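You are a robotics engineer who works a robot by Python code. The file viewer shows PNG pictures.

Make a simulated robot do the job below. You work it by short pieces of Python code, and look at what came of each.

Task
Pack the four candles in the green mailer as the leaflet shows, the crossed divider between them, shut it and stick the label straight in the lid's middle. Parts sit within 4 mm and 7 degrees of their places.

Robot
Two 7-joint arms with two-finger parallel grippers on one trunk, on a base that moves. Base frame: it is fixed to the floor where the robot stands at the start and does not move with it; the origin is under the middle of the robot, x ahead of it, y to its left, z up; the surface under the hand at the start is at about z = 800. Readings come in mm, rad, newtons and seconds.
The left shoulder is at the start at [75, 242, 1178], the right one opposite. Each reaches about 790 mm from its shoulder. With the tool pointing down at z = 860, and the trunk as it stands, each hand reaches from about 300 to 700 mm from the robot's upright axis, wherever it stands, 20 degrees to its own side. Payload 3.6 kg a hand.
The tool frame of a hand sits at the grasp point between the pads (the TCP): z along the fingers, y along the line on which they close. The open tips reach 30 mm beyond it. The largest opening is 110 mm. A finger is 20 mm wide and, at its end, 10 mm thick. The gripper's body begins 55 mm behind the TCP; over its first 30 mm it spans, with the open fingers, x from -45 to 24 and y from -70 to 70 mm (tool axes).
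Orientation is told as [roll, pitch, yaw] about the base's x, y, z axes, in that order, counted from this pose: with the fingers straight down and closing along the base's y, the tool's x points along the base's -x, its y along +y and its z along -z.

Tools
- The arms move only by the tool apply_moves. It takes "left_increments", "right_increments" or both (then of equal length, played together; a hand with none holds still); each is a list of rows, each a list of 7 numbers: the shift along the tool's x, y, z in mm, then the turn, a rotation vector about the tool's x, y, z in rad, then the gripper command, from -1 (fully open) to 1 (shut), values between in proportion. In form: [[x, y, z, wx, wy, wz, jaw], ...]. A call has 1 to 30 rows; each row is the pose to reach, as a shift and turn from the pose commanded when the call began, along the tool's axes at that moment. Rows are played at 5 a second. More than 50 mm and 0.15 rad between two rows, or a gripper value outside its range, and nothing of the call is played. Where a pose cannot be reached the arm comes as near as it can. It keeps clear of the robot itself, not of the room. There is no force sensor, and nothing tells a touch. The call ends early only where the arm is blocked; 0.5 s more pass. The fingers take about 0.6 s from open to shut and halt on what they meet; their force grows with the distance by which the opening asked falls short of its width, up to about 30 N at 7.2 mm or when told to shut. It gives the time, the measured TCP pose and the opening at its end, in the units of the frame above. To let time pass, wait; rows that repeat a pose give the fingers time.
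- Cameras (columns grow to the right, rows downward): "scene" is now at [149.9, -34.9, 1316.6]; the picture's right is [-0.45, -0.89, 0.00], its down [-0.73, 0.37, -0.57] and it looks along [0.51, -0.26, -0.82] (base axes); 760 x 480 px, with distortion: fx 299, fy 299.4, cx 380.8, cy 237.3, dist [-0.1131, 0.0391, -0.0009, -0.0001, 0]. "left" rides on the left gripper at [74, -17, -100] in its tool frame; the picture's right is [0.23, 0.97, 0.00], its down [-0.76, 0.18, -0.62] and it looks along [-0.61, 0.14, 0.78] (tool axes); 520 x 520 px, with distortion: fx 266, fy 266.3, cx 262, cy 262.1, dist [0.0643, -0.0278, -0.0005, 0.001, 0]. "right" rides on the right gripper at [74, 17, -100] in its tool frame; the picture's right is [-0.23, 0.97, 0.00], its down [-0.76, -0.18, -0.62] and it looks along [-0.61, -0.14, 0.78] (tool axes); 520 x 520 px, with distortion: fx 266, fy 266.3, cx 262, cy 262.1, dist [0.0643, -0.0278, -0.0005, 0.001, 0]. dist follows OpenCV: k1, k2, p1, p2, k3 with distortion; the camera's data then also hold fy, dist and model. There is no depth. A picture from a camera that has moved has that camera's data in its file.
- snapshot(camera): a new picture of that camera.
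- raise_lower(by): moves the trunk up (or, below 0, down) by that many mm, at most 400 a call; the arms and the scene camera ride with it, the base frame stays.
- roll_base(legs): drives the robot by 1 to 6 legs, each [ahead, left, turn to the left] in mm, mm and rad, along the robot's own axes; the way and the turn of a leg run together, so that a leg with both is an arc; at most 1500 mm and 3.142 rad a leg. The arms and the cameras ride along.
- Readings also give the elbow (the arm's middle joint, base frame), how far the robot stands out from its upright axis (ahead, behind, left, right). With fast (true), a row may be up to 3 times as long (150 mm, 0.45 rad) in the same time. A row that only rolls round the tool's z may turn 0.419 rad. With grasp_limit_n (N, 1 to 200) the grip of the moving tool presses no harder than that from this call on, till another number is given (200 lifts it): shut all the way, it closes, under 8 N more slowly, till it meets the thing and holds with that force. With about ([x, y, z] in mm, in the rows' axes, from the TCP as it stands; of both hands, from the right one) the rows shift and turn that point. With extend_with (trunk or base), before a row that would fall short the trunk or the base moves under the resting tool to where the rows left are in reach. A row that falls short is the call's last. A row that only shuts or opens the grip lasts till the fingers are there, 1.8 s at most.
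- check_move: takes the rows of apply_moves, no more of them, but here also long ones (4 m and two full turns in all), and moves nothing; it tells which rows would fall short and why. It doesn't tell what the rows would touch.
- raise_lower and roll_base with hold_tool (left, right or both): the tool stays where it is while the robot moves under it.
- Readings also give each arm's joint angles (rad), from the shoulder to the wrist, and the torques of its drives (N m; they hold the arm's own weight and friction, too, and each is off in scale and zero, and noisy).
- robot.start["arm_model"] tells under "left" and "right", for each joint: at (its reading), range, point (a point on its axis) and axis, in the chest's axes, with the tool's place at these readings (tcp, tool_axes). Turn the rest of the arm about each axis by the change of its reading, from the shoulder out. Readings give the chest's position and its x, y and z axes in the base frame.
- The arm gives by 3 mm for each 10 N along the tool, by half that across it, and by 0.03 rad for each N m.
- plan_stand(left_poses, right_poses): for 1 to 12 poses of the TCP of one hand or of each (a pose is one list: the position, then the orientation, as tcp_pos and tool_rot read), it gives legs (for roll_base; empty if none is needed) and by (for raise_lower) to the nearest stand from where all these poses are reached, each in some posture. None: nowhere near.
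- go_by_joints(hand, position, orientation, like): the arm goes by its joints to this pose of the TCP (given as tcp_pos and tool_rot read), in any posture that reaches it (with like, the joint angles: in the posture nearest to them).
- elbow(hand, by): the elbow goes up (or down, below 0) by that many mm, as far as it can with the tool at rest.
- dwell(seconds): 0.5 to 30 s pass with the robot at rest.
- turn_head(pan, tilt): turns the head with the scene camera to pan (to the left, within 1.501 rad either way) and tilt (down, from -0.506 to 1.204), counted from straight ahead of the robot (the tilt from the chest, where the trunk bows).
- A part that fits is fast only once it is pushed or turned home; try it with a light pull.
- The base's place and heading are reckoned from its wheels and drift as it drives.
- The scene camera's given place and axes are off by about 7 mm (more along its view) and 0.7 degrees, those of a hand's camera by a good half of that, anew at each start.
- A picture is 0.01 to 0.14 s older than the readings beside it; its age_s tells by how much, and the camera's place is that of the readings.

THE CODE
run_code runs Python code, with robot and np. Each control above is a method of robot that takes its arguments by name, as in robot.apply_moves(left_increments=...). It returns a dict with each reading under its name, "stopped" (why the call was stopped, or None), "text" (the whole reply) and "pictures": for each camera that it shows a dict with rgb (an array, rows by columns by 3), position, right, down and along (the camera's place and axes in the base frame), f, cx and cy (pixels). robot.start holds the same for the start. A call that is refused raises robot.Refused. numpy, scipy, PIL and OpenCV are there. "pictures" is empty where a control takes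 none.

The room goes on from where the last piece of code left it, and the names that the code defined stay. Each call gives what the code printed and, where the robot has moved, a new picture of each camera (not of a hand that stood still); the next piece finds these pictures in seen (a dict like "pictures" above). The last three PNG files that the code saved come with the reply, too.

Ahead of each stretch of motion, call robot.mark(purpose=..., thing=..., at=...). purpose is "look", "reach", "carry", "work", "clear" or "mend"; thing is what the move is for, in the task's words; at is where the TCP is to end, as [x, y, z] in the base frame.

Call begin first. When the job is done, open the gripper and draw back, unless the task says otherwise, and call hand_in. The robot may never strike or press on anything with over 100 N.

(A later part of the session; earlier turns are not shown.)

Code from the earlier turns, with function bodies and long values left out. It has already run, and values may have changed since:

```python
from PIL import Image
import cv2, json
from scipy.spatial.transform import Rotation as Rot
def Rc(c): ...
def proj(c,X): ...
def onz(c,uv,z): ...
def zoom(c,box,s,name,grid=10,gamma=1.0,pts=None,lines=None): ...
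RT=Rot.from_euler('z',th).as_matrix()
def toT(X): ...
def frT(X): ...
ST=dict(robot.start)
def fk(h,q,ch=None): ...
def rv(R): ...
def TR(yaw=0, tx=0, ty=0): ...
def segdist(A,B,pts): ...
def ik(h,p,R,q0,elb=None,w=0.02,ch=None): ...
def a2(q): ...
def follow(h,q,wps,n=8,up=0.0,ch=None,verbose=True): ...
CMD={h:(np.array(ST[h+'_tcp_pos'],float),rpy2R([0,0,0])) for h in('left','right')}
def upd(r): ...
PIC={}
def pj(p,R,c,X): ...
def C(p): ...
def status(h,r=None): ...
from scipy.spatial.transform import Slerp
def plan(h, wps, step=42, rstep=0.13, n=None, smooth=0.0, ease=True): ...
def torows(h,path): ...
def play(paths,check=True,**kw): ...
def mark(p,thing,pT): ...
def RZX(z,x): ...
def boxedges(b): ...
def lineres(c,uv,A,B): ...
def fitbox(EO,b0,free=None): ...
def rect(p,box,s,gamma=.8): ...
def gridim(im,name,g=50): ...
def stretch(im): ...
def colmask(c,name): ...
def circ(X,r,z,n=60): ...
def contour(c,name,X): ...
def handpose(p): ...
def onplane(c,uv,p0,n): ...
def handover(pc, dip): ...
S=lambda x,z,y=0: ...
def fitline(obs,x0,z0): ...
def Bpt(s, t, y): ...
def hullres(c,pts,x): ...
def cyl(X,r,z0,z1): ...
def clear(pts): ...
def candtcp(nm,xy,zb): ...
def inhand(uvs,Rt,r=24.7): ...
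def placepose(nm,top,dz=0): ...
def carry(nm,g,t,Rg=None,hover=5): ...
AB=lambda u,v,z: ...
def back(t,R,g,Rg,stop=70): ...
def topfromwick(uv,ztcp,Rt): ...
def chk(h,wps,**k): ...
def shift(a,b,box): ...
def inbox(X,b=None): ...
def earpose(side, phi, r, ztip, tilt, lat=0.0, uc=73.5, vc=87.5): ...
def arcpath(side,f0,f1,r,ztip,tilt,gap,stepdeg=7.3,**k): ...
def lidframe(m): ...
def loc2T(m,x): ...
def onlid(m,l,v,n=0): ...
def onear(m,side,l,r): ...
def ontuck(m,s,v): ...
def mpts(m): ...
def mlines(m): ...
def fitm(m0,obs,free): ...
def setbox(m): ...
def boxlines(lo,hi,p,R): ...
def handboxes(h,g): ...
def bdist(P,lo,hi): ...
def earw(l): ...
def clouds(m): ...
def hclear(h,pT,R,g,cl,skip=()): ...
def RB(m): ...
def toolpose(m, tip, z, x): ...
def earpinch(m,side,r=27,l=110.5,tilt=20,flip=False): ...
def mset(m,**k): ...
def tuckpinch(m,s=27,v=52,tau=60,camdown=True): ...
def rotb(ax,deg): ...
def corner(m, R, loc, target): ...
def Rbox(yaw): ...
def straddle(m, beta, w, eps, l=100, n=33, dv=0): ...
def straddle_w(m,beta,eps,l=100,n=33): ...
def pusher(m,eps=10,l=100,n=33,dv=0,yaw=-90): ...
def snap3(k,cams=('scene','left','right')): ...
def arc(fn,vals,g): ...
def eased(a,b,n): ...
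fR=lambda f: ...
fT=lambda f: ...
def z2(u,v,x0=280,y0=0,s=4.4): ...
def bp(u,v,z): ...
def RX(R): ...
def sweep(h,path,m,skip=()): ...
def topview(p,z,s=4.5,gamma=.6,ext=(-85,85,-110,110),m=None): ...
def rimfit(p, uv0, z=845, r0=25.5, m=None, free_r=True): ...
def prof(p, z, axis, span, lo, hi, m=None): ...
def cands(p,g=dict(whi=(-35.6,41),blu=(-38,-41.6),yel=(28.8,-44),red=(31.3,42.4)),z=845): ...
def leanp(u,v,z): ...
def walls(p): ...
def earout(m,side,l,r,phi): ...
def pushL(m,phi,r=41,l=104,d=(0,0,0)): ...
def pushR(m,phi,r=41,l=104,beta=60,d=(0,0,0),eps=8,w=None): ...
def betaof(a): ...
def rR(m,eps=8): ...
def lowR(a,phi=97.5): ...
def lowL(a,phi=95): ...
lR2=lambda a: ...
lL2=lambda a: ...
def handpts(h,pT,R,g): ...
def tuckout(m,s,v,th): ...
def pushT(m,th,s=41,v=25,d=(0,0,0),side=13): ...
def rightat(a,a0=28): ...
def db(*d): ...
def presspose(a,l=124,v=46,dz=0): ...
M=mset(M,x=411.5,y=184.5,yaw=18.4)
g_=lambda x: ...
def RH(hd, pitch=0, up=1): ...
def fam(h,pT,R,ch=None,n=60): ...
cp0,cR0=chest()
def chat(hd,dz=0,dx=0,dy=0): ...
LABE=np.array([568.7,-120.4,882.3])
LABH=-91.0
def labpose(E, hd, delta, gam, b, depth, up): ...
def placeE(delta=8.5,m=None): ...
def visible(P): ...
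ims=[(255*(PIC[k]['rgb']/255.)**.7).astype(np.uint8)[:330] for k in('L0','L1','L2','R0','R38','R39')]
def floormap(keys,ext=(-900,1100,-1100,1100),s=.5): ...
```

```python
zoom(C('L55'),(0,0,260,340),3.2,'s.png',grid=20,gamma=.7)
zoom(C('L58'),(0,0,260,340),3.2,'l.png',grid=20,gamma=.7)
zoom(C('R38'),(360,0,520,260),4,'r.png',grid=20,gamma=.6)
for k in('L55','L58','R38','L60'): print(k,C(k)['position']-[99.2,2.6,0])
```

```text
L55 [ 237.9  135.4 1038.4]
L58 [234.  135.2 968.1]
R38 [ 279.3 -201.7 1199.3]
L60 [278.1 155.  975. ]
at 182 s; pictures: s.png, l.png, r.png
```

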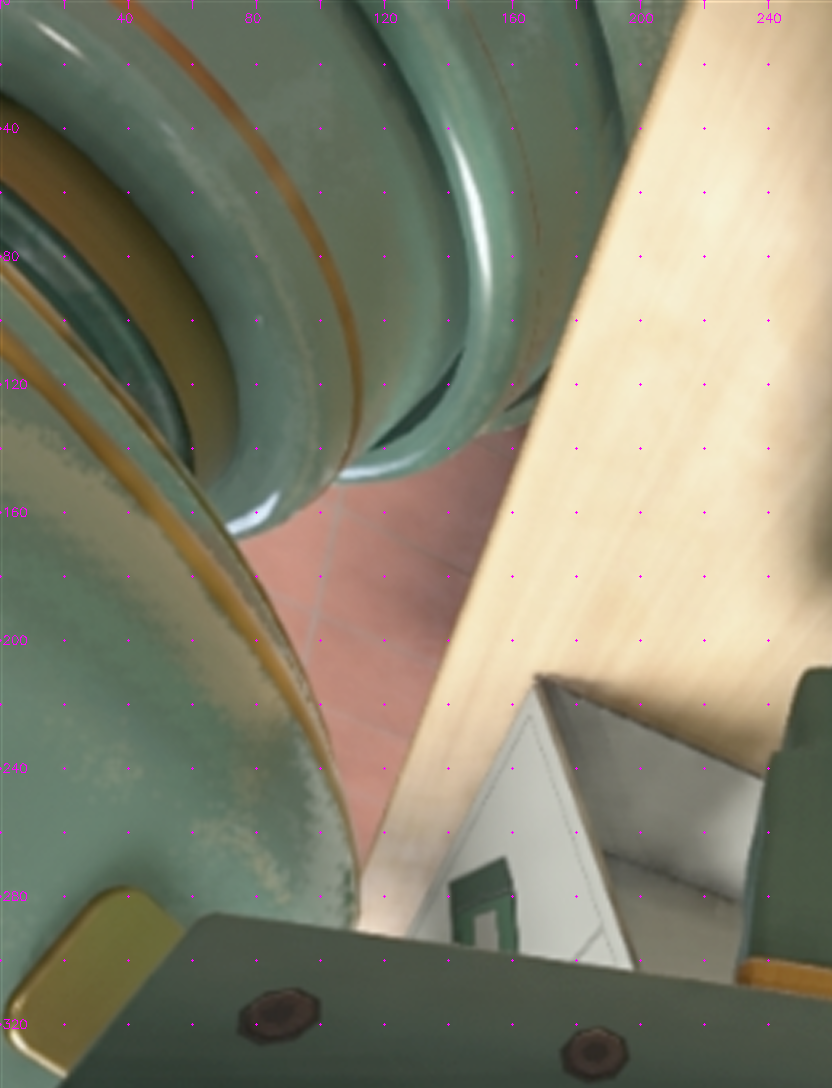

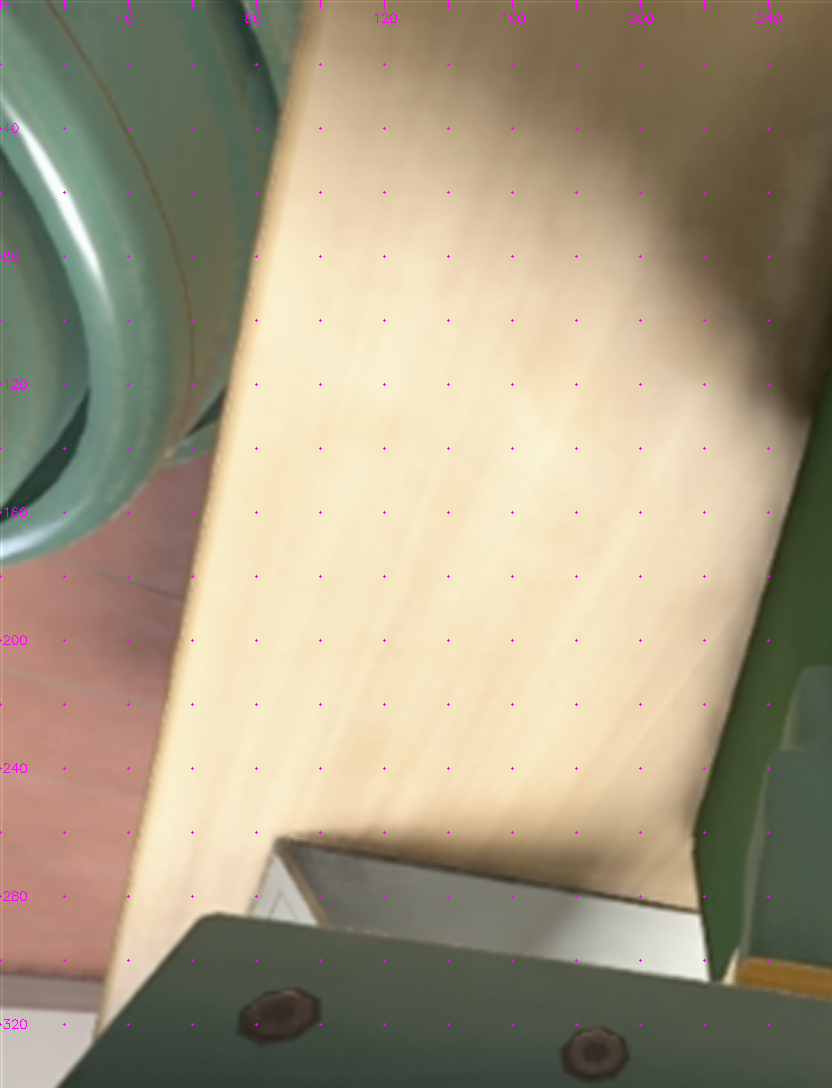

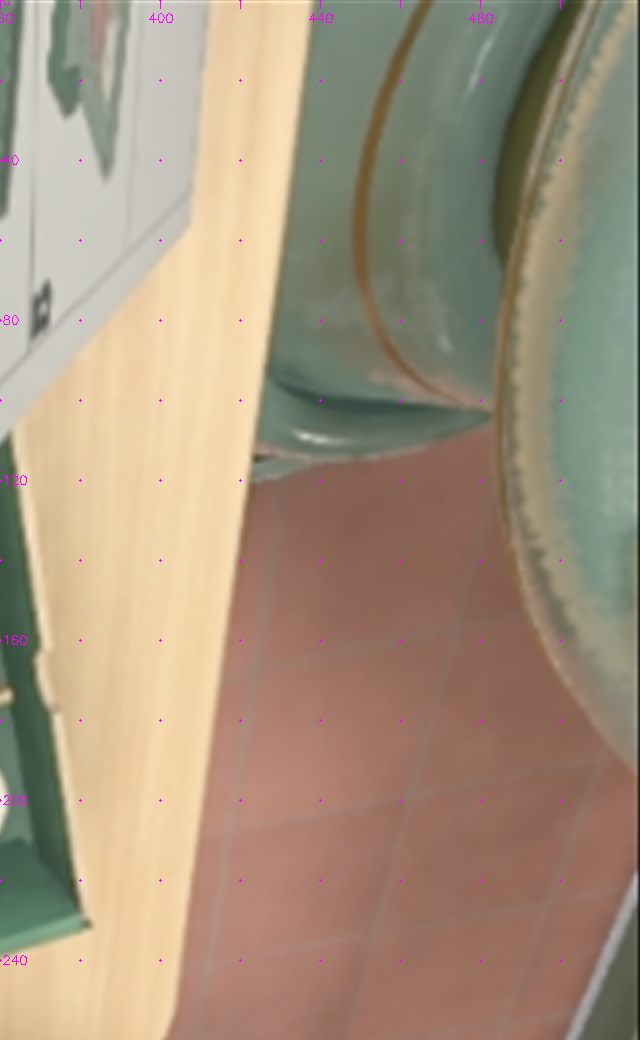

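```python
a=[(40,0),(80,43),(104,85),(112,120),(108,148)];b=[(466,0),(452,35),(450,60),(456,86),(480,101)]
for z in(700,750,780,810,850):
    o=[]
    for k,P in(('L55',a),('R38',b)):
        Q=np.array([onz(C(k),uv,z)[:2]-[99.2,2.6] for uv in P]);o.append([(int(np.degrees(np.arctan2(y,x))),int(np.hypot(x,y))) for x,y in Q])
    print(z,o)
```

```text
700 [[(59, 70), (27, 69), (-2, 73), (-29, 82), (-55, 96)], [(-57, 77), (-30, 76), (-8, 76), (20, 82), (54, 90)]]
750 [[(47, 97), (28, 99), (9, 99), (-8, 97), (-29, 95)], [(-50, 102), (-32, 103), (-17, 100), (3, 97), (31, 88)]]
780 [[(42, 114), (28, 117), (14, 116), (0, 110), (-16, 102)], [(-47, 118), (-32, 119), (-20, 116), (-4, 109), (18, 93)]]
810 [[(39, 132), (28, 135), (18, 133), (7, 126), (-4, 115)], [(-45, 133), (-33, 135), (-23, 131), (-10, 123), (7, 103)]]
850 [[(36, 156), (29, 159), (21, 157), (14, 149), (6, 137)], [(-43, 155), (-34, 157), (-26, 153), (-16, 143), (-4, 121)]]
at 182 s; pictures: none, as the robot has not moved
```

```python
AX=np.array([99.2,2.6,0]);AXT=toT(AX)
def carryT(P,hd0,hd1,ax0=AXT,ax1=AXT):
    # where a pose (table axes) goes when the robot moves from stand 0 to stand 1
    Q=rotb('z',hd1-hd0);return np.array(ax1)+Q@(P[0]-np.array(ax0)),Q@P[1]
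def chst(hd,ax=AXT): Q=rotb('z',hd-24);return frT(np.array(ax,float))+Q@(cp0-AX),Q@cR0
def armclear(h,q,ch,P):
    pts=fk(h,q,ch)[2];X=np.array([frT(p) for p in P]);return [round(segdist(pts[i],pts[j],X)) for i,j in((1,3),(3,4),(4,5),(5,6))]
BOXP=np.array([loc2T(M,(u,v,864)) for u in np.linspace(-74,74,8) for v in np.linspace(-99,99,10)])
qL=np.array(ST['left_joint angles']);pl,Rl=CMD['left']
for HD,gam,up in((-40,-15,-1),(-40,-15,1),(-34,-12,-1)):
    print('=====',HD,gam,up)
    G=labpose(LABE,LABH,0,gam,8,14,up);z_=toT(G[1][:,2])
    P1=(G[0]-75*z_+[0,0,80],G[1]);P2=(G[0]-38*z_,G[1]);P0=carryT(P1,HD,24)
    sl=Slerp([0,1],Rot.from_matrix([Rl,P0[1]]));print('rot',np.degrees(np.linalg.norm(rv(P0[1]@Rl.T))).round(),P0[0])
    q=follow('left',qL,[(toT(pl)+[0,0,50],Rl),((toT(pl)+P0[0])/2+[0,0,60],sl(.5).as_matrix()),P0])
    ch=chst(HD);q=follow('left',q,[P2,G],ch=ch);print('  to mailer',armclear('left',q,ch,BOXP))
    q=follow('left',q,[(G[0]-30*z_+[0,0,90],G[1])],ch=ch)
    ax2=(-75,-10,0);ch2=chst(20,ax2);P3=carryT((G[0]-30*z_+[0,0,90],G[1]),HD,20,AXT,ax2);print('  after roll',P3[0])
    PL=labpose(placeE(),M[2],8.5,gam,8,14,up);q=follow('left',q,[(PL[0]+[0,0,30],PL[1]),PL],ch=ch2)
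    pts=fk('left',q,ch2)[2];print('  wrist',toT(pts[5]),toT(pts[4]),'from axis',np.hypot(*(toT(pts[5])-ax2)[:2]).round())
```

```text
===== -40 -15 -1
rot 133.0 [384.3 472.9 962.3]
  [342.5 217.1 941.6] [ 1.53  0.53 -1.98  2.31  1.32 -1.32  0.66] elb [ 243.8  518.6 1211.1] [494, 450, 261, 236, 134] min 251 err 0.0
  [363.4 345.  987. ] [ 1.25  1.17 -1.64  2.    2.45 -0.8  -0.34] elb [  54.8  590.5 1198. ] [500, 624, 480, 432, 215] min 289 err 0.0
  [384.3 472.9 962.3] [ 0.11  0.82 -0.25  1.5   2.84 -1.22  0.1 ] elb [ -16.9  500.  1040.8] [500, 594, 581, 543, 314] min 500 err 0.0
  [595.2 -69.2 882.3] [ 0.23  0.61 -0.35  1.2   2.8  -1.33 -0.03] elb [ 444.7  279.7 1004.8] [228, 251, 250, 273, 82] min 228 err 0.0
  [ 584.7 -105.7  882.3] [ 0.28  0.55 -0.39  1.2   2.73 -1.25 -0.03] elb [443.8 258.8 997.8] [215, 229, 228, 262, 83] min 215 err 0.0
  to mailer [134, 87, 81, 131]
  [593.  -76.9 972.3] [ 0.19  0.77 -0.32  1.56  2.73 -1.09  0.13] elb [ 458.5  318.7 1031.9] [251, 266, 240, 228, 82] min 220 err 0.0
  after roll [280.3 366.2 972.3]
  [339.3 177.1 912.1] [ 0.08  0.25 -0.79  1.81  1.94  0.65 -0.47] elb [-108.8  292.1  951.5] [489, 395, 225, 190, 252] min 225 err 0.0
  [339.3 177.1 882.1] [ 0.06  0.22 -0.76  1.7   1.79  0.57 -0.29] elb [-111.1  281.1  949.7] [485, 390, 214, 181, 262] min 214 err 0.0
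  wrist [151.6 166.4 909.2] [-26.6 247.1 917.2] from axis 287.0
===== -40 -15 1
rot 93.0 [384.3 472.9 962.3]
  [342.5 217.1 941.6] [ 1.53  0.53 -1.98  2.31  1.32 -1.32  0.66] elb [ 243.8  518.6 1211.1] [494, 450, 261, 236, 134] min 251 err 0.0
  [363.4 345.  987. ] [ 1.45  1.25 -2.02  2.37  0.36 -0.45 -0.13] elb [  34.4  594.3 1221. ] [500, 622, 435, 396, 224] min 284 err 0.0
  [384.3 472.9 962.3] [ 0.59  1.14 -1.15  1.5  -0.17  1.08 -1.06] elb [   9.9  567.2 1130.4] [500, 646, 585, 543, 315] min 454 err 0.0
  [595.2 -69.2 882.3] [ 0.59  0.88 -1.19  1.2  -0.24  1.17 -1.16] elb [ 517.   288.2 1072.4] [241, 272, 267, 273, 123] min 241 err 0.0
  [ 584.7 -105.7  882.3] [ 0.62  0.82 -1.2   1.2  -0.23  1.08 -1.12] elb [ 517.   268.2 1063.2] [228, 251, 246, 262, 120] min 228 err 0.0
  to mailer [206, 159, 116, 131]
  [593.  -76.9 972.3] [ 0.65  1.08 -1.16  1.56 -0.15  0.93 -0.98] elb [ 531.4  326.4 1120.9] [267, 291, 250, 228, 138] min 235 err 0.0
  after roll [280.3 366.2 972.3]
  [339.3 177.1 912.1] [-0.18 -0.15 -0.36  1.81 -0.28 -0.21 -1.37] elb [-137.4  162.4  955.8] [459, 368, 225, 190, 252] min 225 err 0.0
  [339.3 177.1 882.1] [-0.17 -0.16 -0.33  1.7  -0.32 -0.09 -1.4 ] elb [-133.9  159.5  956.1] [455, 363, 214, 181, 262] min 214 err 0.0
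  wrist [151.6 166.6 909.2] [-43.6 157.1 921.9] from axis 287.0
===== -34 -12 -1
rot 131.0 [423.7 435.9 962.3]
  [342.5 217.1 941.6] [ 1.53  0.53 -1.98  2.31  1.32 -1.32  0.66] elb [ 243.8  518.6 1211.1] [494, 450, 261, 236, 134] min 251 err 0.0
  [383.1 326.5 987. ] [ 1.25  1.08 -1.62  1.97  2.4  -0.81 -0.25] elb [  81.5  586.3 1189.3] [500, 604, 458, 411, 190] min 285 err 0.0
  [423.7 435.9 962.3] [ 0.28  0.8  -0.47  1.49  2.84 -1.12  0.05] elb [  18.1  507.4 1041.5] [500, 574, 549, 508, 265] min 477 err 0.0
  [591.8 -68.3 882.3] [ 0.36  0.58 -0.54  1.16  2.82 -1.24 -0.08] elb [ 436.9  288.  1006.6] [242, 254, 249, 265, 73] min 242 err 0.0
  [ 583.2 -105.3  882.3] [ 0.4   0.51 -0.57  1.15  2.76 -1.17 -0.09] elb [ 437.3  264.6 1000.9] [227, 230, 225, 255, 75] min 225 err 0.0
  to mailer [137, 88, 78, 119]
  [590.  -76.1 972.3] [ 0.35  0.74 -0.54  1.52  2.74 -1.    0.07] elb [ 452.6  327.1 1034.1] [266, 268, 235, 220, 74] min 228 err 0.0
  after roll [315.2 325.  972.3]
  [339.4 175.5 912.2] [ 0.04  0.18 -0.74  1.8   1.89  0.66 -0.51] elb [-113.2  269.2  948.1] [480, 385, 217, 184, 251] min 217 err 0.0
  [339.4 175.5 882.2] [ 0.02  0.16 -0.73  1.69  1.74  0.59 -0.32] elb [-113.8  261.5  947.3] [476, 381, 206, 174, 261] min 206 err 0.0
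  wrist [152.6 154.9 909.6] [-28.6 229.  915.6] from axis 281.0
at 182 s; pictures: none, as the robot has not moved
```

```python
HD,gam,up=-44,-24,1
G=labpose(LABE,LABH,0,gam,10,12.5,up);z_=toT(G[1][:,2])
P1=(G[0]-75*z_+[0,0,80],G[1]);P2=(G[0]-38*z_,G[1]);P0=carryT(P1,HD,24);print(P0[0])
sl=Slerp([0,1],Rot.from_matrix([Rl,P0[1]]))
W0=[(toT(pl)+[0,0,50],Rl),((toT(pl)+P0[0])/2+[20,0,50],sl(.5).as_matrix()),P0]
q=follow('left',qL,W0);ch=chst(HD);qG=follow('left',q,[P2,G,(G[0]-25*z_+[0,0,90],G[1])],ch=ch)
PL=labpose(placeE(),M[2],8.5,gam,10,12.5,up)
RPIN=rotb('y',-30)@Rbox(90);PIN=corner(M,RPIN,(0,0,30),(48,0,868))
qR=np.array(ST['right_joint angles'])
for ax2,h2 in(((-50,0,0),24),((-60,-30,0),20),((-70,-50,0),15),((-40,-40,0),20)):
    print('==',ax2,h2);ch2=chst(h2,ax2);q=follow('left',qG,[(PL[0]+[0,0,30],PL[1]),PL],ch=ch2)
    up_=carryT((toT(CMD['right'][0])+[0,0,150],CMD['right'][1]),24,h2,AXT,ax2)
    q2=ik('right',frT(up_[0]),up_[1],qR,ch=ch2)[0];follow('right',q2,[(PIN[0]+[0,0,90],PIN[1]),PIN],ch=ch2)
    E=carryT(PL,h2,24,ax2,AXT);E2=(E[0]+[0,0,40],E[1])
    rows=torows('left',[(frT(p),R,0) for p,R in W0+[E2,E]]);print(E[0],robot.check_move(left_increments=rows)['text'])
```

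```text
[364.1 507.  962.3]
  [342.5 217.1 941.6] [ 1.53  0.53 -1.98  2.31  1.32 -1.32  0.66] elb [ 243.8  518.6 1211.1] [494, 450, 261, 236, 134] min 251 err 0.0
  [373.3 362.  977. ] [ 1.5   1.24 -2.07  2.27  0.47 -0.29 -0.32] elb [  37.7  594.9 1225.2] [500, 627, 451, 412, 222] min 285 err 0.0
  [364.1 507.  962.3] [ 1.08  1.16 -1.81  1.34 -0.04  1.39 -1.29] elb [  43.4  583.9 1170.6] [500, 669, 631, 587, 357] min 474 err 0.0
  [607.2 -71.4 882.3] [ 0.93  0.9  -1.8   1.04 -0.01  1.48 -1.42] elb [ 565.6  230.2 1110.6] [219, 256, 267, 300, 173] min 219 err 0.0
  [ 591.2 -105.9  882.3] [ 0.95  0.86 -1.79  1.08  0.04  1.37 -1.39] elb [ 565.7  215.8 1106.3] [210, 243, 250, 285, 168] min 210 err 0.0
  [601.7 -83.2 972.3] [ 1.11  1.12 -1.8   1.44  0.04  1.21 -1.23] elb [ 578.9  274.2 1169.2] [253, 293, 270, 254, 186] min 217 err 0.0
== (-50, 0, 0) 24
  [337.3 183.2 912.1] [ 1.21  0.36 -2.26  1.85  1.91  1.59 -2.98] elb [ 106.9  428.4 1113.3] [503, 418, 250, 212, 254] min 250 err 0.0
  [337.3 183.2 882.1] [ 1.16  0.33 -2.28  1.74  1.87  1.57 -2.91] elb [ 104.8  416.8 1096.8] [490, 407, 239, 204, 263] min 239 err 0.0
  [442.8 194.9 984. ] [ 1.54  0.22 -1.77  1.6   1.38 -1.61  0.53] elb [ 395.6 -113.3 1216. ] [161, 136, 127, 160, 82] min 127 err 0.0
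  [442.8 194.9 894. ] [ 1.37  0.17 -1.85  1.44  1.17 -1.44  0.49] elb [ 379.7 -103.6 1163.2] [113, 74, 65, 149, 71] min 65 err 0.0
[476.9 225.9 882.1] every row is in reach
== (-60, -30, 0) 20
  [337.3 183.2 912.1] [ 1.08  0.58 -2.07  1.88  1.86  1.41 -2.98] elb [  69.3  429.5 1097.9] [516, 431, 250, 212, 254] min 250 err 0.0
  [337.3 183.2 882.1] [ 1.04  0.54 -2.08  1.77  1.81  1.4  -2.91] elb [  69.5  417.8 1083.5] [504, 419, 239, 204, 263] min 239 err 0.0
  [442.8 194.9 984. ] [ 1.53  0.03 -1.76  1.35  1.39 -1.53  0.38] elb [ 357.6 -117.2 1213. ] [167, 141, 131, 160, 82] min 131 err 0.0
  [442.8 194.9 894. ] [ 1.36 -0.03 -1.84  1.17  1.21 -1.34  0.33] elb [ 338.3 -105.2 1161.5] [131, 89, 78, 149, 71] min 78 err 0.0
[471.1 283.1 882.1] every row is in reach
== (-70, -50, 0) 15
  [337.3 183.2 912.1] [ 0.93  0.75 -1.87  1.91  1.83  1.29 -2.98] elb [  44.7  426.4 1087.7] [519, 437, 250, 212, 254] min 250 err 0.0
  [337.3 183.2 882.1] [ 0.89  0.7  -1.88  1.8   1.77  1.29 -2.9 ] elb [  46.3  415.  1074.5] [509, 426, 239, 204, 263] min 239 err 0.0
  [442.8 194.9 984. ] [ 1.51 -0.18 -1.76  1.07  1.41 -1.43  0.2 ] elb [ 311.1 -114.9 1210. ] [186, 152, 139, 160, 82] min 139 err 0.0
  [442.8 194.9 894. ] [ 1.34 -0.26 -1.85  0.84  1.25 -1.22  0.11] elb [ 285.   -97.9 1159.2] [168, 115, 98, 149, 71] min 98 err 0.0
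[455.4 336.8 882.1] every row is in reach
== (-40, -40, 0) 20
  [337.3 183.2 912.1] [ 1.09  0.62 -2.12  1.93  1.81  1.45 -2.98] elb [  79.8  429.6 1102.7] [508, 428, 250, 212, 254] min 250 err 0.0
  [337.3 183.2 882.1] [ 1.04  0.58 -2.13  1.82  1.77  1.45 -2.91] elb [  80.8  418.  1088. ] [497, 416, 239, 204, 263] min 239 err 0.0
  [442.8 194.9 984. ] [ 1.53 -0.01 -1.77  1.36  1.4  -1.56  0.44] elb [ 372.7 -116.4 1213.9] [163, 139, 129, 160, 82] min 129 err 0.0
  [442.8 194.9 894. ] [ 1.37 -0.07 -1.86  1.19  1.21 -1.38  0.39] elb [ 353.2 -105.5 1161.8] [123, 83, 73, 149, 71] min 73 err 0.0
[450.4 291.7 882.1] every row is in reach
at 182 s; pictures: scene
```

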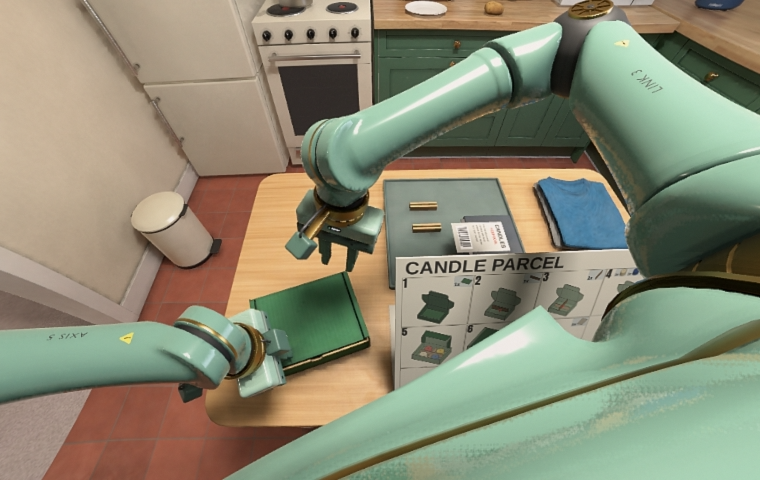

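```python
HD,gam,up=-44,-24,-1
G=labpose(LABE,LABH,0,gam,10,12.5,up);z_=toT(G[1][:,2])
P1=(G[0]-75*z_+[0,0,80],G[1]);P2=(G[0]-38*z_,G[1]);P0=carryT(P1,HD,24)
q1=ik('left',frT(toT(pl)+[0,0,55]),Rl,qL)[0]
q2,e,er,pts=ik('left',frT(P0[0]),P0[1],np.array([1.08,1.16,-1.81,1.34,-.04,1.39,1.85]));print(a2(q1),a2(q2),e,er)
n=18;W=[]
for t in np.linspace(0,1,n+1)[1:]:
    p,R,_,_=fk('left',q1+(q2-q1)*t);W.append((toT(p),R))
print([w[0].round().tolist() for w in W[::2]])
print([round(np.linalg.norm(rv(W[i+1][1]@W[i][1].T)),2) for i in range(n-1)])
# straight way for the position, orientation from the joint line
pa=toT(pl)+[0,0,55]
W2=[(pa+(P0[0]-pa)*t+np.array([10,0,35])*np.sin(np.pi*t),w[1]) for t,w in zip(np.linspace(0,1,n+1)[1:],W)]
q=follow('left',q1,W2[2::3]);ch=chst(HD);qG=follow('left',q,[P2,G,(G[0]-25*z_+[0,0,90],G[1])],ch=ch)
print(armclear('left',ik('left',frT(G[0]),G[1],qG,ch=ch)[0],ch,BOXP))
PL=labpose(placeE(),M[2],8.5,gam,10,12.5,up);follow('left',qG,[(PL[0]+[0,0,30],PL[1]),PL],ch=chst(20,(-60,-30,0)))
cl=clouds(mset(M,lid=0,tk=90));print([min(v[0] for v in hclear('left',*w,12,cl).values()) for w in W2])
```

```text
[ 1.55  0.53 -1.98  2.32  1.34 -1.32  0.66] [ 1.08  1.16 -1.81  1.34 -0.04  1.39  1.85] 2.4279642783783956e-06 3.157791870278155e-08
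[[362.0, 214.0, 942.0], [403.0, 218.0, 938.0], [441.0, 237.0, 938.0], [468.0, 268.0, 941.0], [483.0, 308.0, 946.0], [481.0, 353.0, 950.0], [464.0, 398.0, 953.0], [432.0, 443.0, 956.0], [389.0, 486.0, 959.0]]
[np.float64(0.2), np.float64(0.19), np.float64(0.18), np.float64(0.17), np.float64(0.16), np.float64(0.15), np.float64(0.14), np.float64(0.13), np.float64(0.12), np.float64(0.11), np.float64(0.1), np.float64(0.1), np.float64(0.1), np.float64(0.1), np.float64(0.1), np.float64(0.1), np.float64(0.11)]
  [351.1 265.4 966.8] [ 1.42  0.92 -1.85  2.36  1.2  -0.95  0.71] elb [ 134.3  577.4 1201.7] [500, 547, 351, 316, 168] min 274 err 0.0
  [358.4 313.7 982.2] [ 1.31  1.19 -1.79  2.32  1.2  -0.48  0.63] elb [  49.7  591.8 1204.4] [500, 608, 425, 382, 206] min 362 err 0.0
  [363.3 362.  989.5] [ 0.95  1.32 -1.48  2.18  2.26 -0.23 -0.39] elb [  -3.1  586.2 1192.8] [500, 640, 481, 436, 239] min 433 err 0.0
  [365.6 410.3 987.4] [ 0.21  1.23 -0.68  1.96  2.84 -0.57 -0.65] elb [ -39.9  562.2 1142.2] [500, 645, 530, 485, 273] min 488 err 0.0
  [365.5 458.7 977.2] [ 0.05  0.98 -0.31  1.68  2.84 -1.05 -0.23] elb [ -42.4  524.5 1078. ] [500, 625, 579, 535, 313] min 500 err 0.0
  [364.1 507.  962.3] [ 0.16  0.75 -0.1   1.34  2.84 -1.58  0.3 ] elb [  -1.7  493.2 1030.8] [500, 587, 596, 586, 357] min 500 err 0.0
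  [607.2 -71.4 882.3] [ 0.28  0.57 -0.19  1.04  2.77 -1.67  0.15] elb [ 464.7  240.1 1003.7] [197, 225, 241, 300, 103] min 197 err 0.0
  [ 591.2 -105.9  882.3] [ 0.29  0.52 -0.21  1.09  2.69 -1.57  0.13] elb [458.  225.3 996.1] [187, 209, 221, 285, 99] min 187 err 0.0
  [601.7 -83.2 972.3] [ 0.19  0.69 -0.14  1.44  2.71 -1.44  0.32] elb [ 469.2  279.3 1019.9] [222, 248, 243, 254, 98] min 192 err 0.0
[132, 88, 88, 165]
  [337.3 183.2 912.1] [-0.21 -0.15 -0.17  1.88  1.01 -0.43  0.62] elb [-132.4  142.   957.1] [449, 364, 250, 212, 254] min 250 err 0.0
  [337.3 183.2 882.1] [-0.18 -0.04 -0.26  1.77  1.12 -0.25  0.51] elb [-134.9  176.8  951.3] [460, 373, 239, 204, 263] min 239 err 0.0
[56.1, 64.3, 71.0, 78.8, 87.1, 95.1, 103.5, 112.2, 121.0, 129.8, 138.6, 147.6, 156.6, 166.0, 175.7, 185.9, 196.5, 207.9]
at 182 s; pictures: none, as the robot has not moved
```

```python
pl,Rl=CMD['left'];pr,Rr=CMD['right']
pathL=[(pl+[0,0,z],Rl,0) for z in(2.5,6,14,30,50,64,70)]
pathR=plan('right',[((470,95,1165),TR(30),0)],n=7)
mark('clear','lid of the mailer',toT(pathL[-1][0]))
r=play({'left':pathL,'right':pathR})
snap3(62)
zoom(C('L62'),(160,20,480,300),3.4,'l.png',grid=10,gamma=0.6)
zoom(C('S62'),(240,255,400,415),6.8,'s.png',grid=10,gamma=0.6)
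```

```text
Traceback (most recent call last):
  File "code157", line 6, in <module>
    r=play({'left':pathL,'right':pathR})
  File "code22", line 32, in play
    r=upd(robot.apply_moves(**args,**kw))
          ~~~~~~~~~~~~~~~~~^^^^^^^^^^^^^
Refused: row 2 steps farther than a row can; nothing moved
at 182 s; pictures: scene
```

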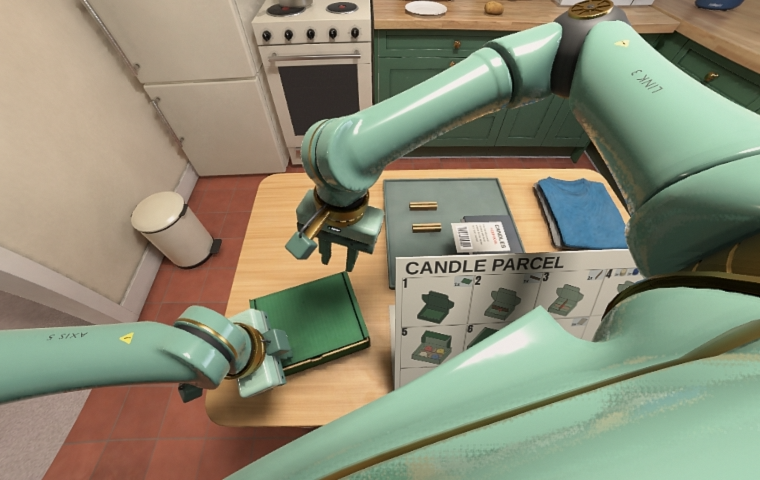

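```python
pathL=[(pl+[0,0,z],Rl,0) for z in(2.5,6,13,26,42,56,66,70)]
pathR=plan('right',[((470,95,1165),TR(20),0)]);print(len(pathR))
mark('clear','lid of the mailer',toT(pathL[-1][0]))
r=play({'left':pathL,'right':pathR})
snap3(62)
zoom(C('L62'),(160,20,480,300),3.4,'l.png',grid=10,gamma=0.6)
zoom(C('S62'),(240,255,400,415),6.8,'s.png',grid=10,gamma=0.6)
```

```text
7
left t 184.2 tcp [341.2 217.7 961.5] err [-1.3  0.6 -0.1] [ 2.5 -1.6 -0.9] gap 0.0 
   q [ 1.59  0.53 -1.96  2.35  1.4  -1.35  0.67] elb [ 245.7  521.  1227.7] [495, 456, 268, 241, 140] chest [133.5, 0.0, 1258.9] STOP: None
right t 184.2 tcp [ 470.3   95.6 1165.6] err [0.3 0.6 0.6] [-0.5 -4.4 -0.2] gap 0.0 
   q [ 2.09  0.57 -1.71  2.07  2.49 -1.8   2.09] elb [ 525.5 -186.9 1371.4] [251, 331, 310, 258, 244] chest [133.5, 0.0, 1258.9] STOP: None
at 184 s; pictures: scene, right, left, l.png, s.png
```

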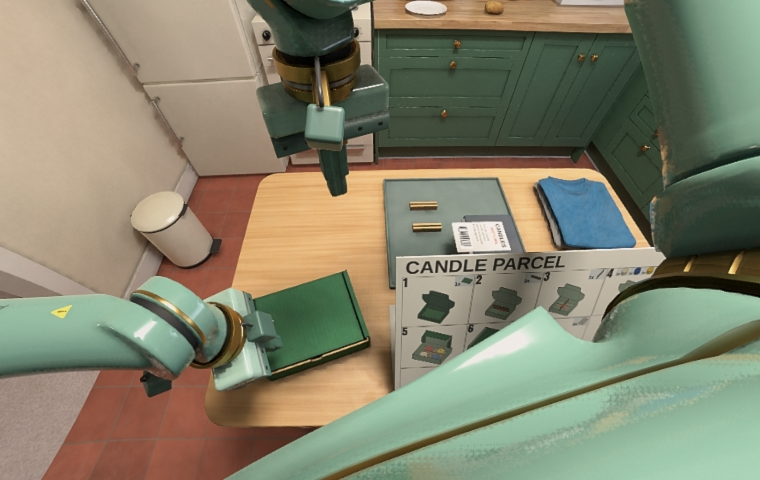

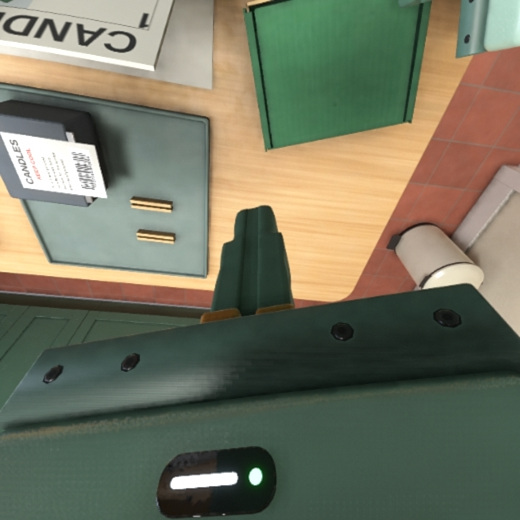

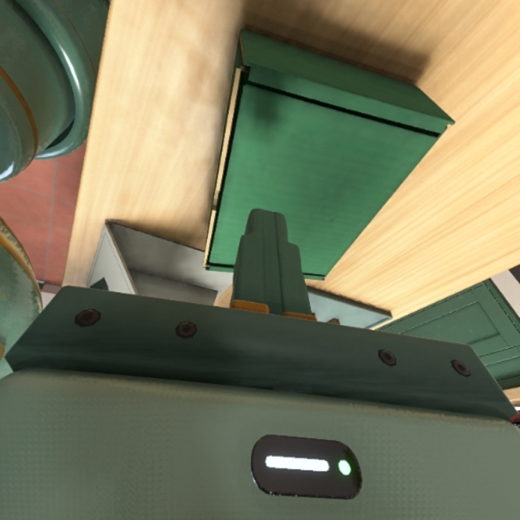

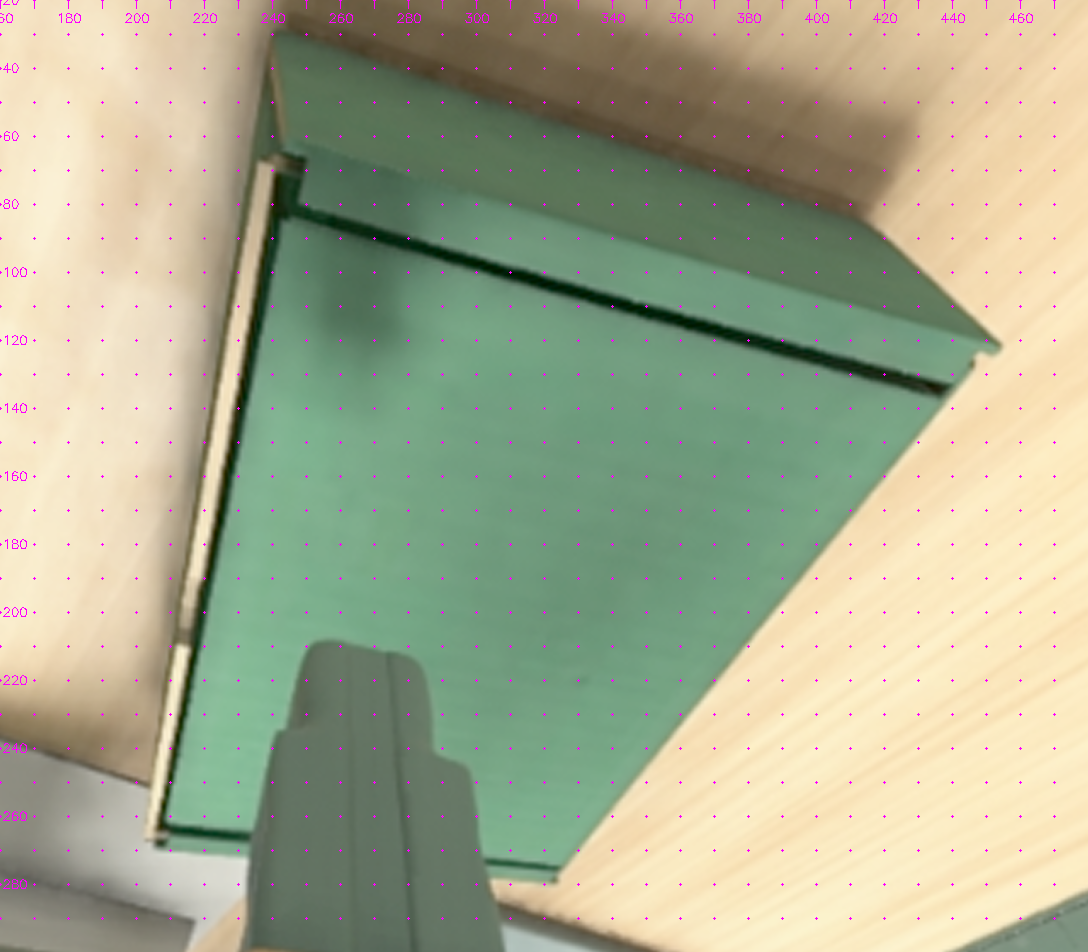

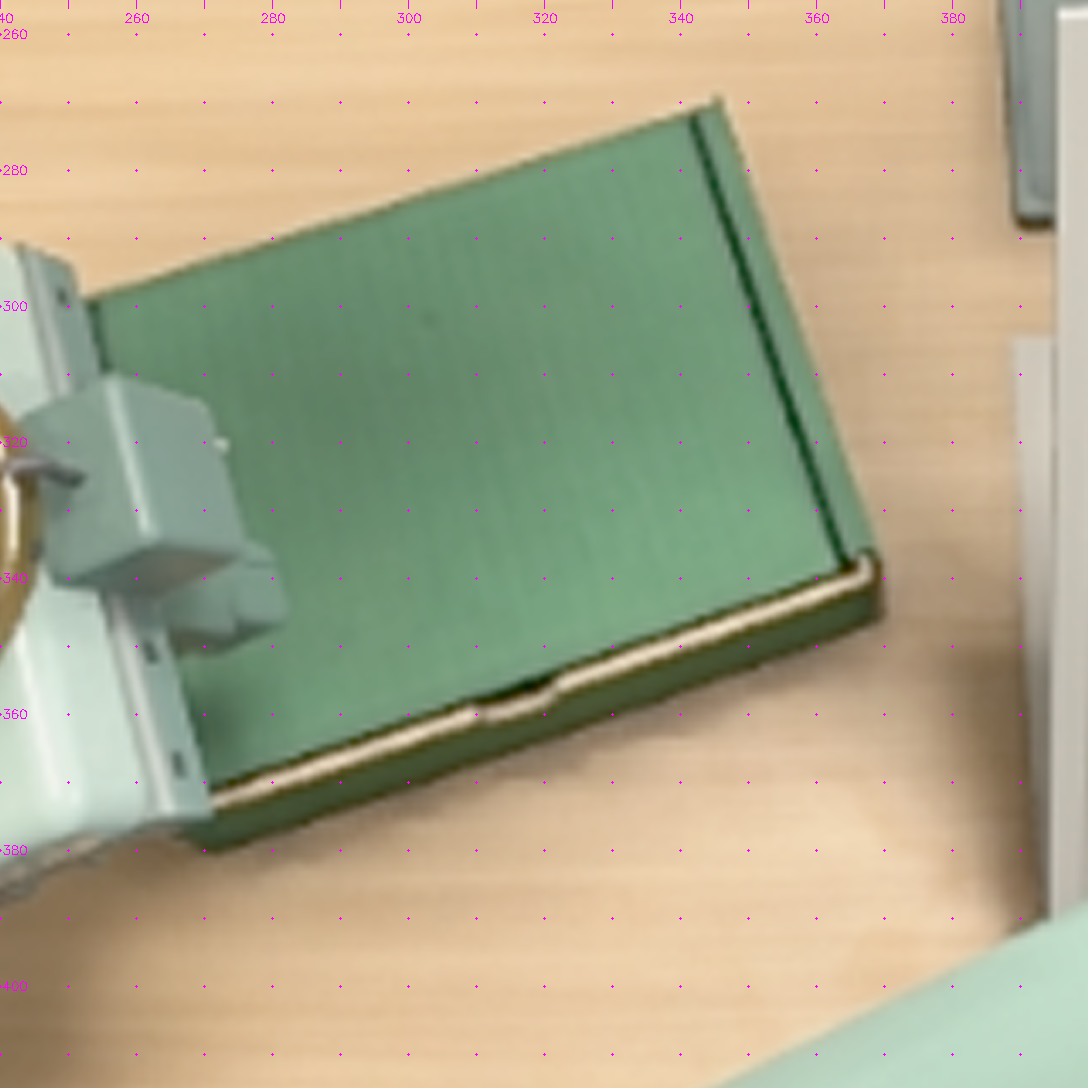

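```python
import inspect
print(M)
print(LABE,LABH,HD,gam,up)
print('G',G)
print('P0',P0,'P1',P1,'P2',P2,q2)
print(status('left'),status('right'))
print(ST.keys())
print({k:v for k,v in ST.items() if k not in('pictures','text')})
```

```text
[411.5 184.5  18.4  24.   90.   90.  105. ]
[ 568.7 -120.4  882.3] -91.0 -44 -24 -1
G (array([ 591.2, -105.9,  882.3]), array([[-0.7,  0. , -0.8],
       [ 0.8,  0. , -0.7],
       [ 0. , -1. ,  0. ]]))
P0 (array([364.1, 507. , 962.3]), array([[-0.9,  0. ,  0.3],
       [-0.3,  0. , -0.9],
       [ 0. , -1. ,  0. ]])) P1 (array([622.9, -37.9, 962.3]), array([[-0.7,  0. , -0.8],
       [ 0.8,  0. , -0.7],
       [ 0. , -1. ,  0. ]])) P2 (array([607.2, -71.4, 882.3]), array([[-0.7,  0. , -0.8],
       [ 0.8,  0. , -0.7],
       [ 0. , -1. ,  0. ]])) [ 1.1  1.2 -1.8  1.3 -0.   1.4  1.9]
left t 184.2 tcp [341.2 217.7 961.5] err [-1.3  0.6 -0.1] [ 2.5 -1.6 -0.9] gap 0.0 
   q [ 1.59  0.53 -1.96  2.35  1.4  -1.35  0.67] elb [ 245.7  521.  1227.7] [495, 456, 268, 241, 140] chest [133.5, 0.0, 1258.9] STOP: None
right t 184.2 tcp [ 470.3   95.6 1165.6] err [0.3 0.6 0.6] [-0.5 -4.4 -0.2] gap 0.0 
   q [ 2.09  0.57 -1.71  2.07  2.49 -1.8   2.09] elb [ 525.5 -186.9 1371.4] [251, 331, 310, 258, 244] chest [133.5, 0.0, 1258.9] STOP: None
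None None
dict_keys(['stopped', 'text', 'time', 'left_tcp_pos', 'left_tool_rot', 'left_finger_gap', 'left_joint angles', 'left_joint torques', 'left_elbow', 'right_tcp_pos', 'right_tool_rot', 'right_finger_gap', 'right_joint angles', 'right_joint torques', 'right_elbow', 'trunk travel left (down, up)', 'robot x, y, heading', 'stands out', 'chest position', 'chest axes', 'head pan, tilt', 'pictures', 'arm_model', "right joints allow a turn about the tool's z of", "left joints allow a turn about the tool's z of"])
{'stopped': None, 'time': 184.2, 'left_tcp_pos': [400.3, 60.1, 961.5], 'left_tool_rot': [0.142, -0.225, -1.67], 'left_finger_gap': 0.0, 'left_joint angles': [1.59, 0.531, -1.955, 2.354, 1.398, -1.346, 0.674], 'left_joint torques': [17.23, 0.57, 4.69, 1.76, -0.15, 0.23, -0.05], 'left_elbow': [436.4, 376.0, 1227.7], 'right_tcp_pos': [468.5, -103.9, 1165.6], 'right_tool_rot': [-0.002, -0.004, -0.07], 'right_finger_gap': 0.0, 'right_joint angles': [2.087, 0.571, -1.707, 2.068, 2.491, -1.801, 2.087], 'right_joint torques': [9.43, -0.95, 8.22, -2.28, -0.03, 0.16, 0.08], 'right_elbow': [404.0, -384.5, 1371.4], 'trunk travel left (down, up)': [-374.0, 389.0], 'robot x, y, heading': [99.2, 2.6, -0.001], 'stands out': [425.0, 287.0, 445.0, 449.0], 'chest position': [133.5, 0.0, 1258.9], 'chest axes': [[0.9959, -0.0031, -0.0909], [0.0031, 1.0, 0.0], [0.0909, -0.0003, 0.9959]], 'head pan, tilt': [-0.469, 0.962], 'arm_model': {'left': {'at': [2.31274, 0.27122, -1.64724, 1.92702, 2.67908, -1.76313, 2.14885], 'range': [[-1.15192, 2.96706], [-0.40143, 2.56563], [-2.56563, 2.56563], [0.03491, 2.51327], [-2.86234, 2.86234], [-2.86234, 2.86234], [-3.00197, 3.00197]], 'point': [[19.4, 173.9, 0.2], [19.4, 241.9, 0.2], [85.9, 267.0, 61.1], [248.2, 297.5, 207.0], [268.7, 203.5, 215.9],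 [265.9, 8.9, 194.2], [274.3, 8.9, 139.9]], 'axis': [[0.0, -1.0, 0.0002], [-0.6761, 0.0002, 0.7368], [-0.7099, -0.2679, -0.6513], [0.659, 0.0735, -0.7485], [0.0147, 0.9938, 0.1105], [-0.7939, 0.4725, 0.3828], [-0.1537, -0.0002, 0.9881]], 'slides': [False, False, False, False, False, False, False], 'tcp': [295.1, 8.9, 6.5], 'tool_axes': [[-0.9881, -0.0008, -0.1537], [-0.0008, 1.0, 0.0], [0.1537, 0.0002, -0.9881]]}, 'right': {'at': [1.14581, 1.5057, -0.57177, 2.03191, 2.77664, -2.57558, 1.58249], 'range': [[-1.15192, 2.96706], [-0.40143, 2.56563], [-2.56563, 2.56563], [0.03491, 2.51327], [-2.86234, 2.86234], [-2.86234, 2.86234], [-3.00197, 3.00197]], 'point': [[19.4, -173.4, 0.2], [19.4, -241.5, 0.2], [25.0, -334.9, -2.2], [62.4, -551.8, 7.8], [141.6, -533.6, 60.1], [283.4, -440.4, 157.9], [291.9, -440.5, 103.5]], 'axis': [[0.0, -1.0, 0.0002], [-0.4118, -0.0002, -0.9113], [0.0593, -0.9979, -0.0266], [-0.5418, -0.0546, 0.8387], [0.7245, 0.4756, 0.499], [0.9323, 0.0107, -0.3614], [0.1534, -0.0018, -0.9882]], 'slides': [False, False, False, False, False, False, False], 'tcp': [312.6, -440.7, -29.9], 'tool_axes': [[-0.9882, -0.0016, -0.1534], [-0.0013, 1.0, -0.002], [0.1534, -0.0018, -0.9882]]}}, "right joints allow a turn about the tool's z of": [1.745, -5.76], "left joints allow a turn about the tool's z of": [4.189, -2.269]}
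at 184 s; pictures: none, as the robot has not moved
```

```python
from PIL import Image
np.set_printoptions(precision=3,suppress=True)
print(G[1])
for nm in ['S62','R62','L62']:
    c=C(nm)
    im=Image.fromarray(c['rgb']); im=im.resize((im.width*2,im.height*2),Image.LANCZOS); im.save(f'/tmp/v_{nm}.png')
print(C('S62').keys())
import dis
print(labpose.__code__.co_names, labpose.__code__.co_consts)
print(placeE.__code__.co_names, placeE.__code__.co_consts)
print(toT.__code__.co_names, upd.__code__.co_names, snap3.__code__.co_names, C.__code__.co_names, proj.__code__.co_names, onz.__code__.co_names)
```

```text
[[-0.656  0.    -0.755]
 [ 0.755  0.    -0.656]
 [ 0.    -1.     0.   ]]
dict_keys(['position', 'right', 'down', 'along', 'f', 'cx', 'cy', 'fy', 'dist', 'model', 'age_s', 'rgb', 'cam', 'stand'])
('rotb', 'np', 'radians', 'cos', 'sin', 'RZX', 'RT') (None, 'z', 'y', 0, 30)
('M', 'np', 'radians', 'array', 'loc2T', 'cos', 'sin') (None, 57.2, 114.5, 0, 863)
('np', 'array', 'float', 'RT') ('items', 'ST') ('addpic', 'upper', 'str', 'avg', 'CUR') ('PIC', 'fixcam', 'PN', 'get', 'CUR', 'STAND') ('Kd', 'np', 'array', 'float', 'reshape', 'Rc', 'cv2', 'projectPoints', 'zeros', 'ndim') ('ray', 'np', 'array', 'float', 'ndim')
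at 184 s; pictures: v_S62.png, v_R62.png, v_L62.png
```

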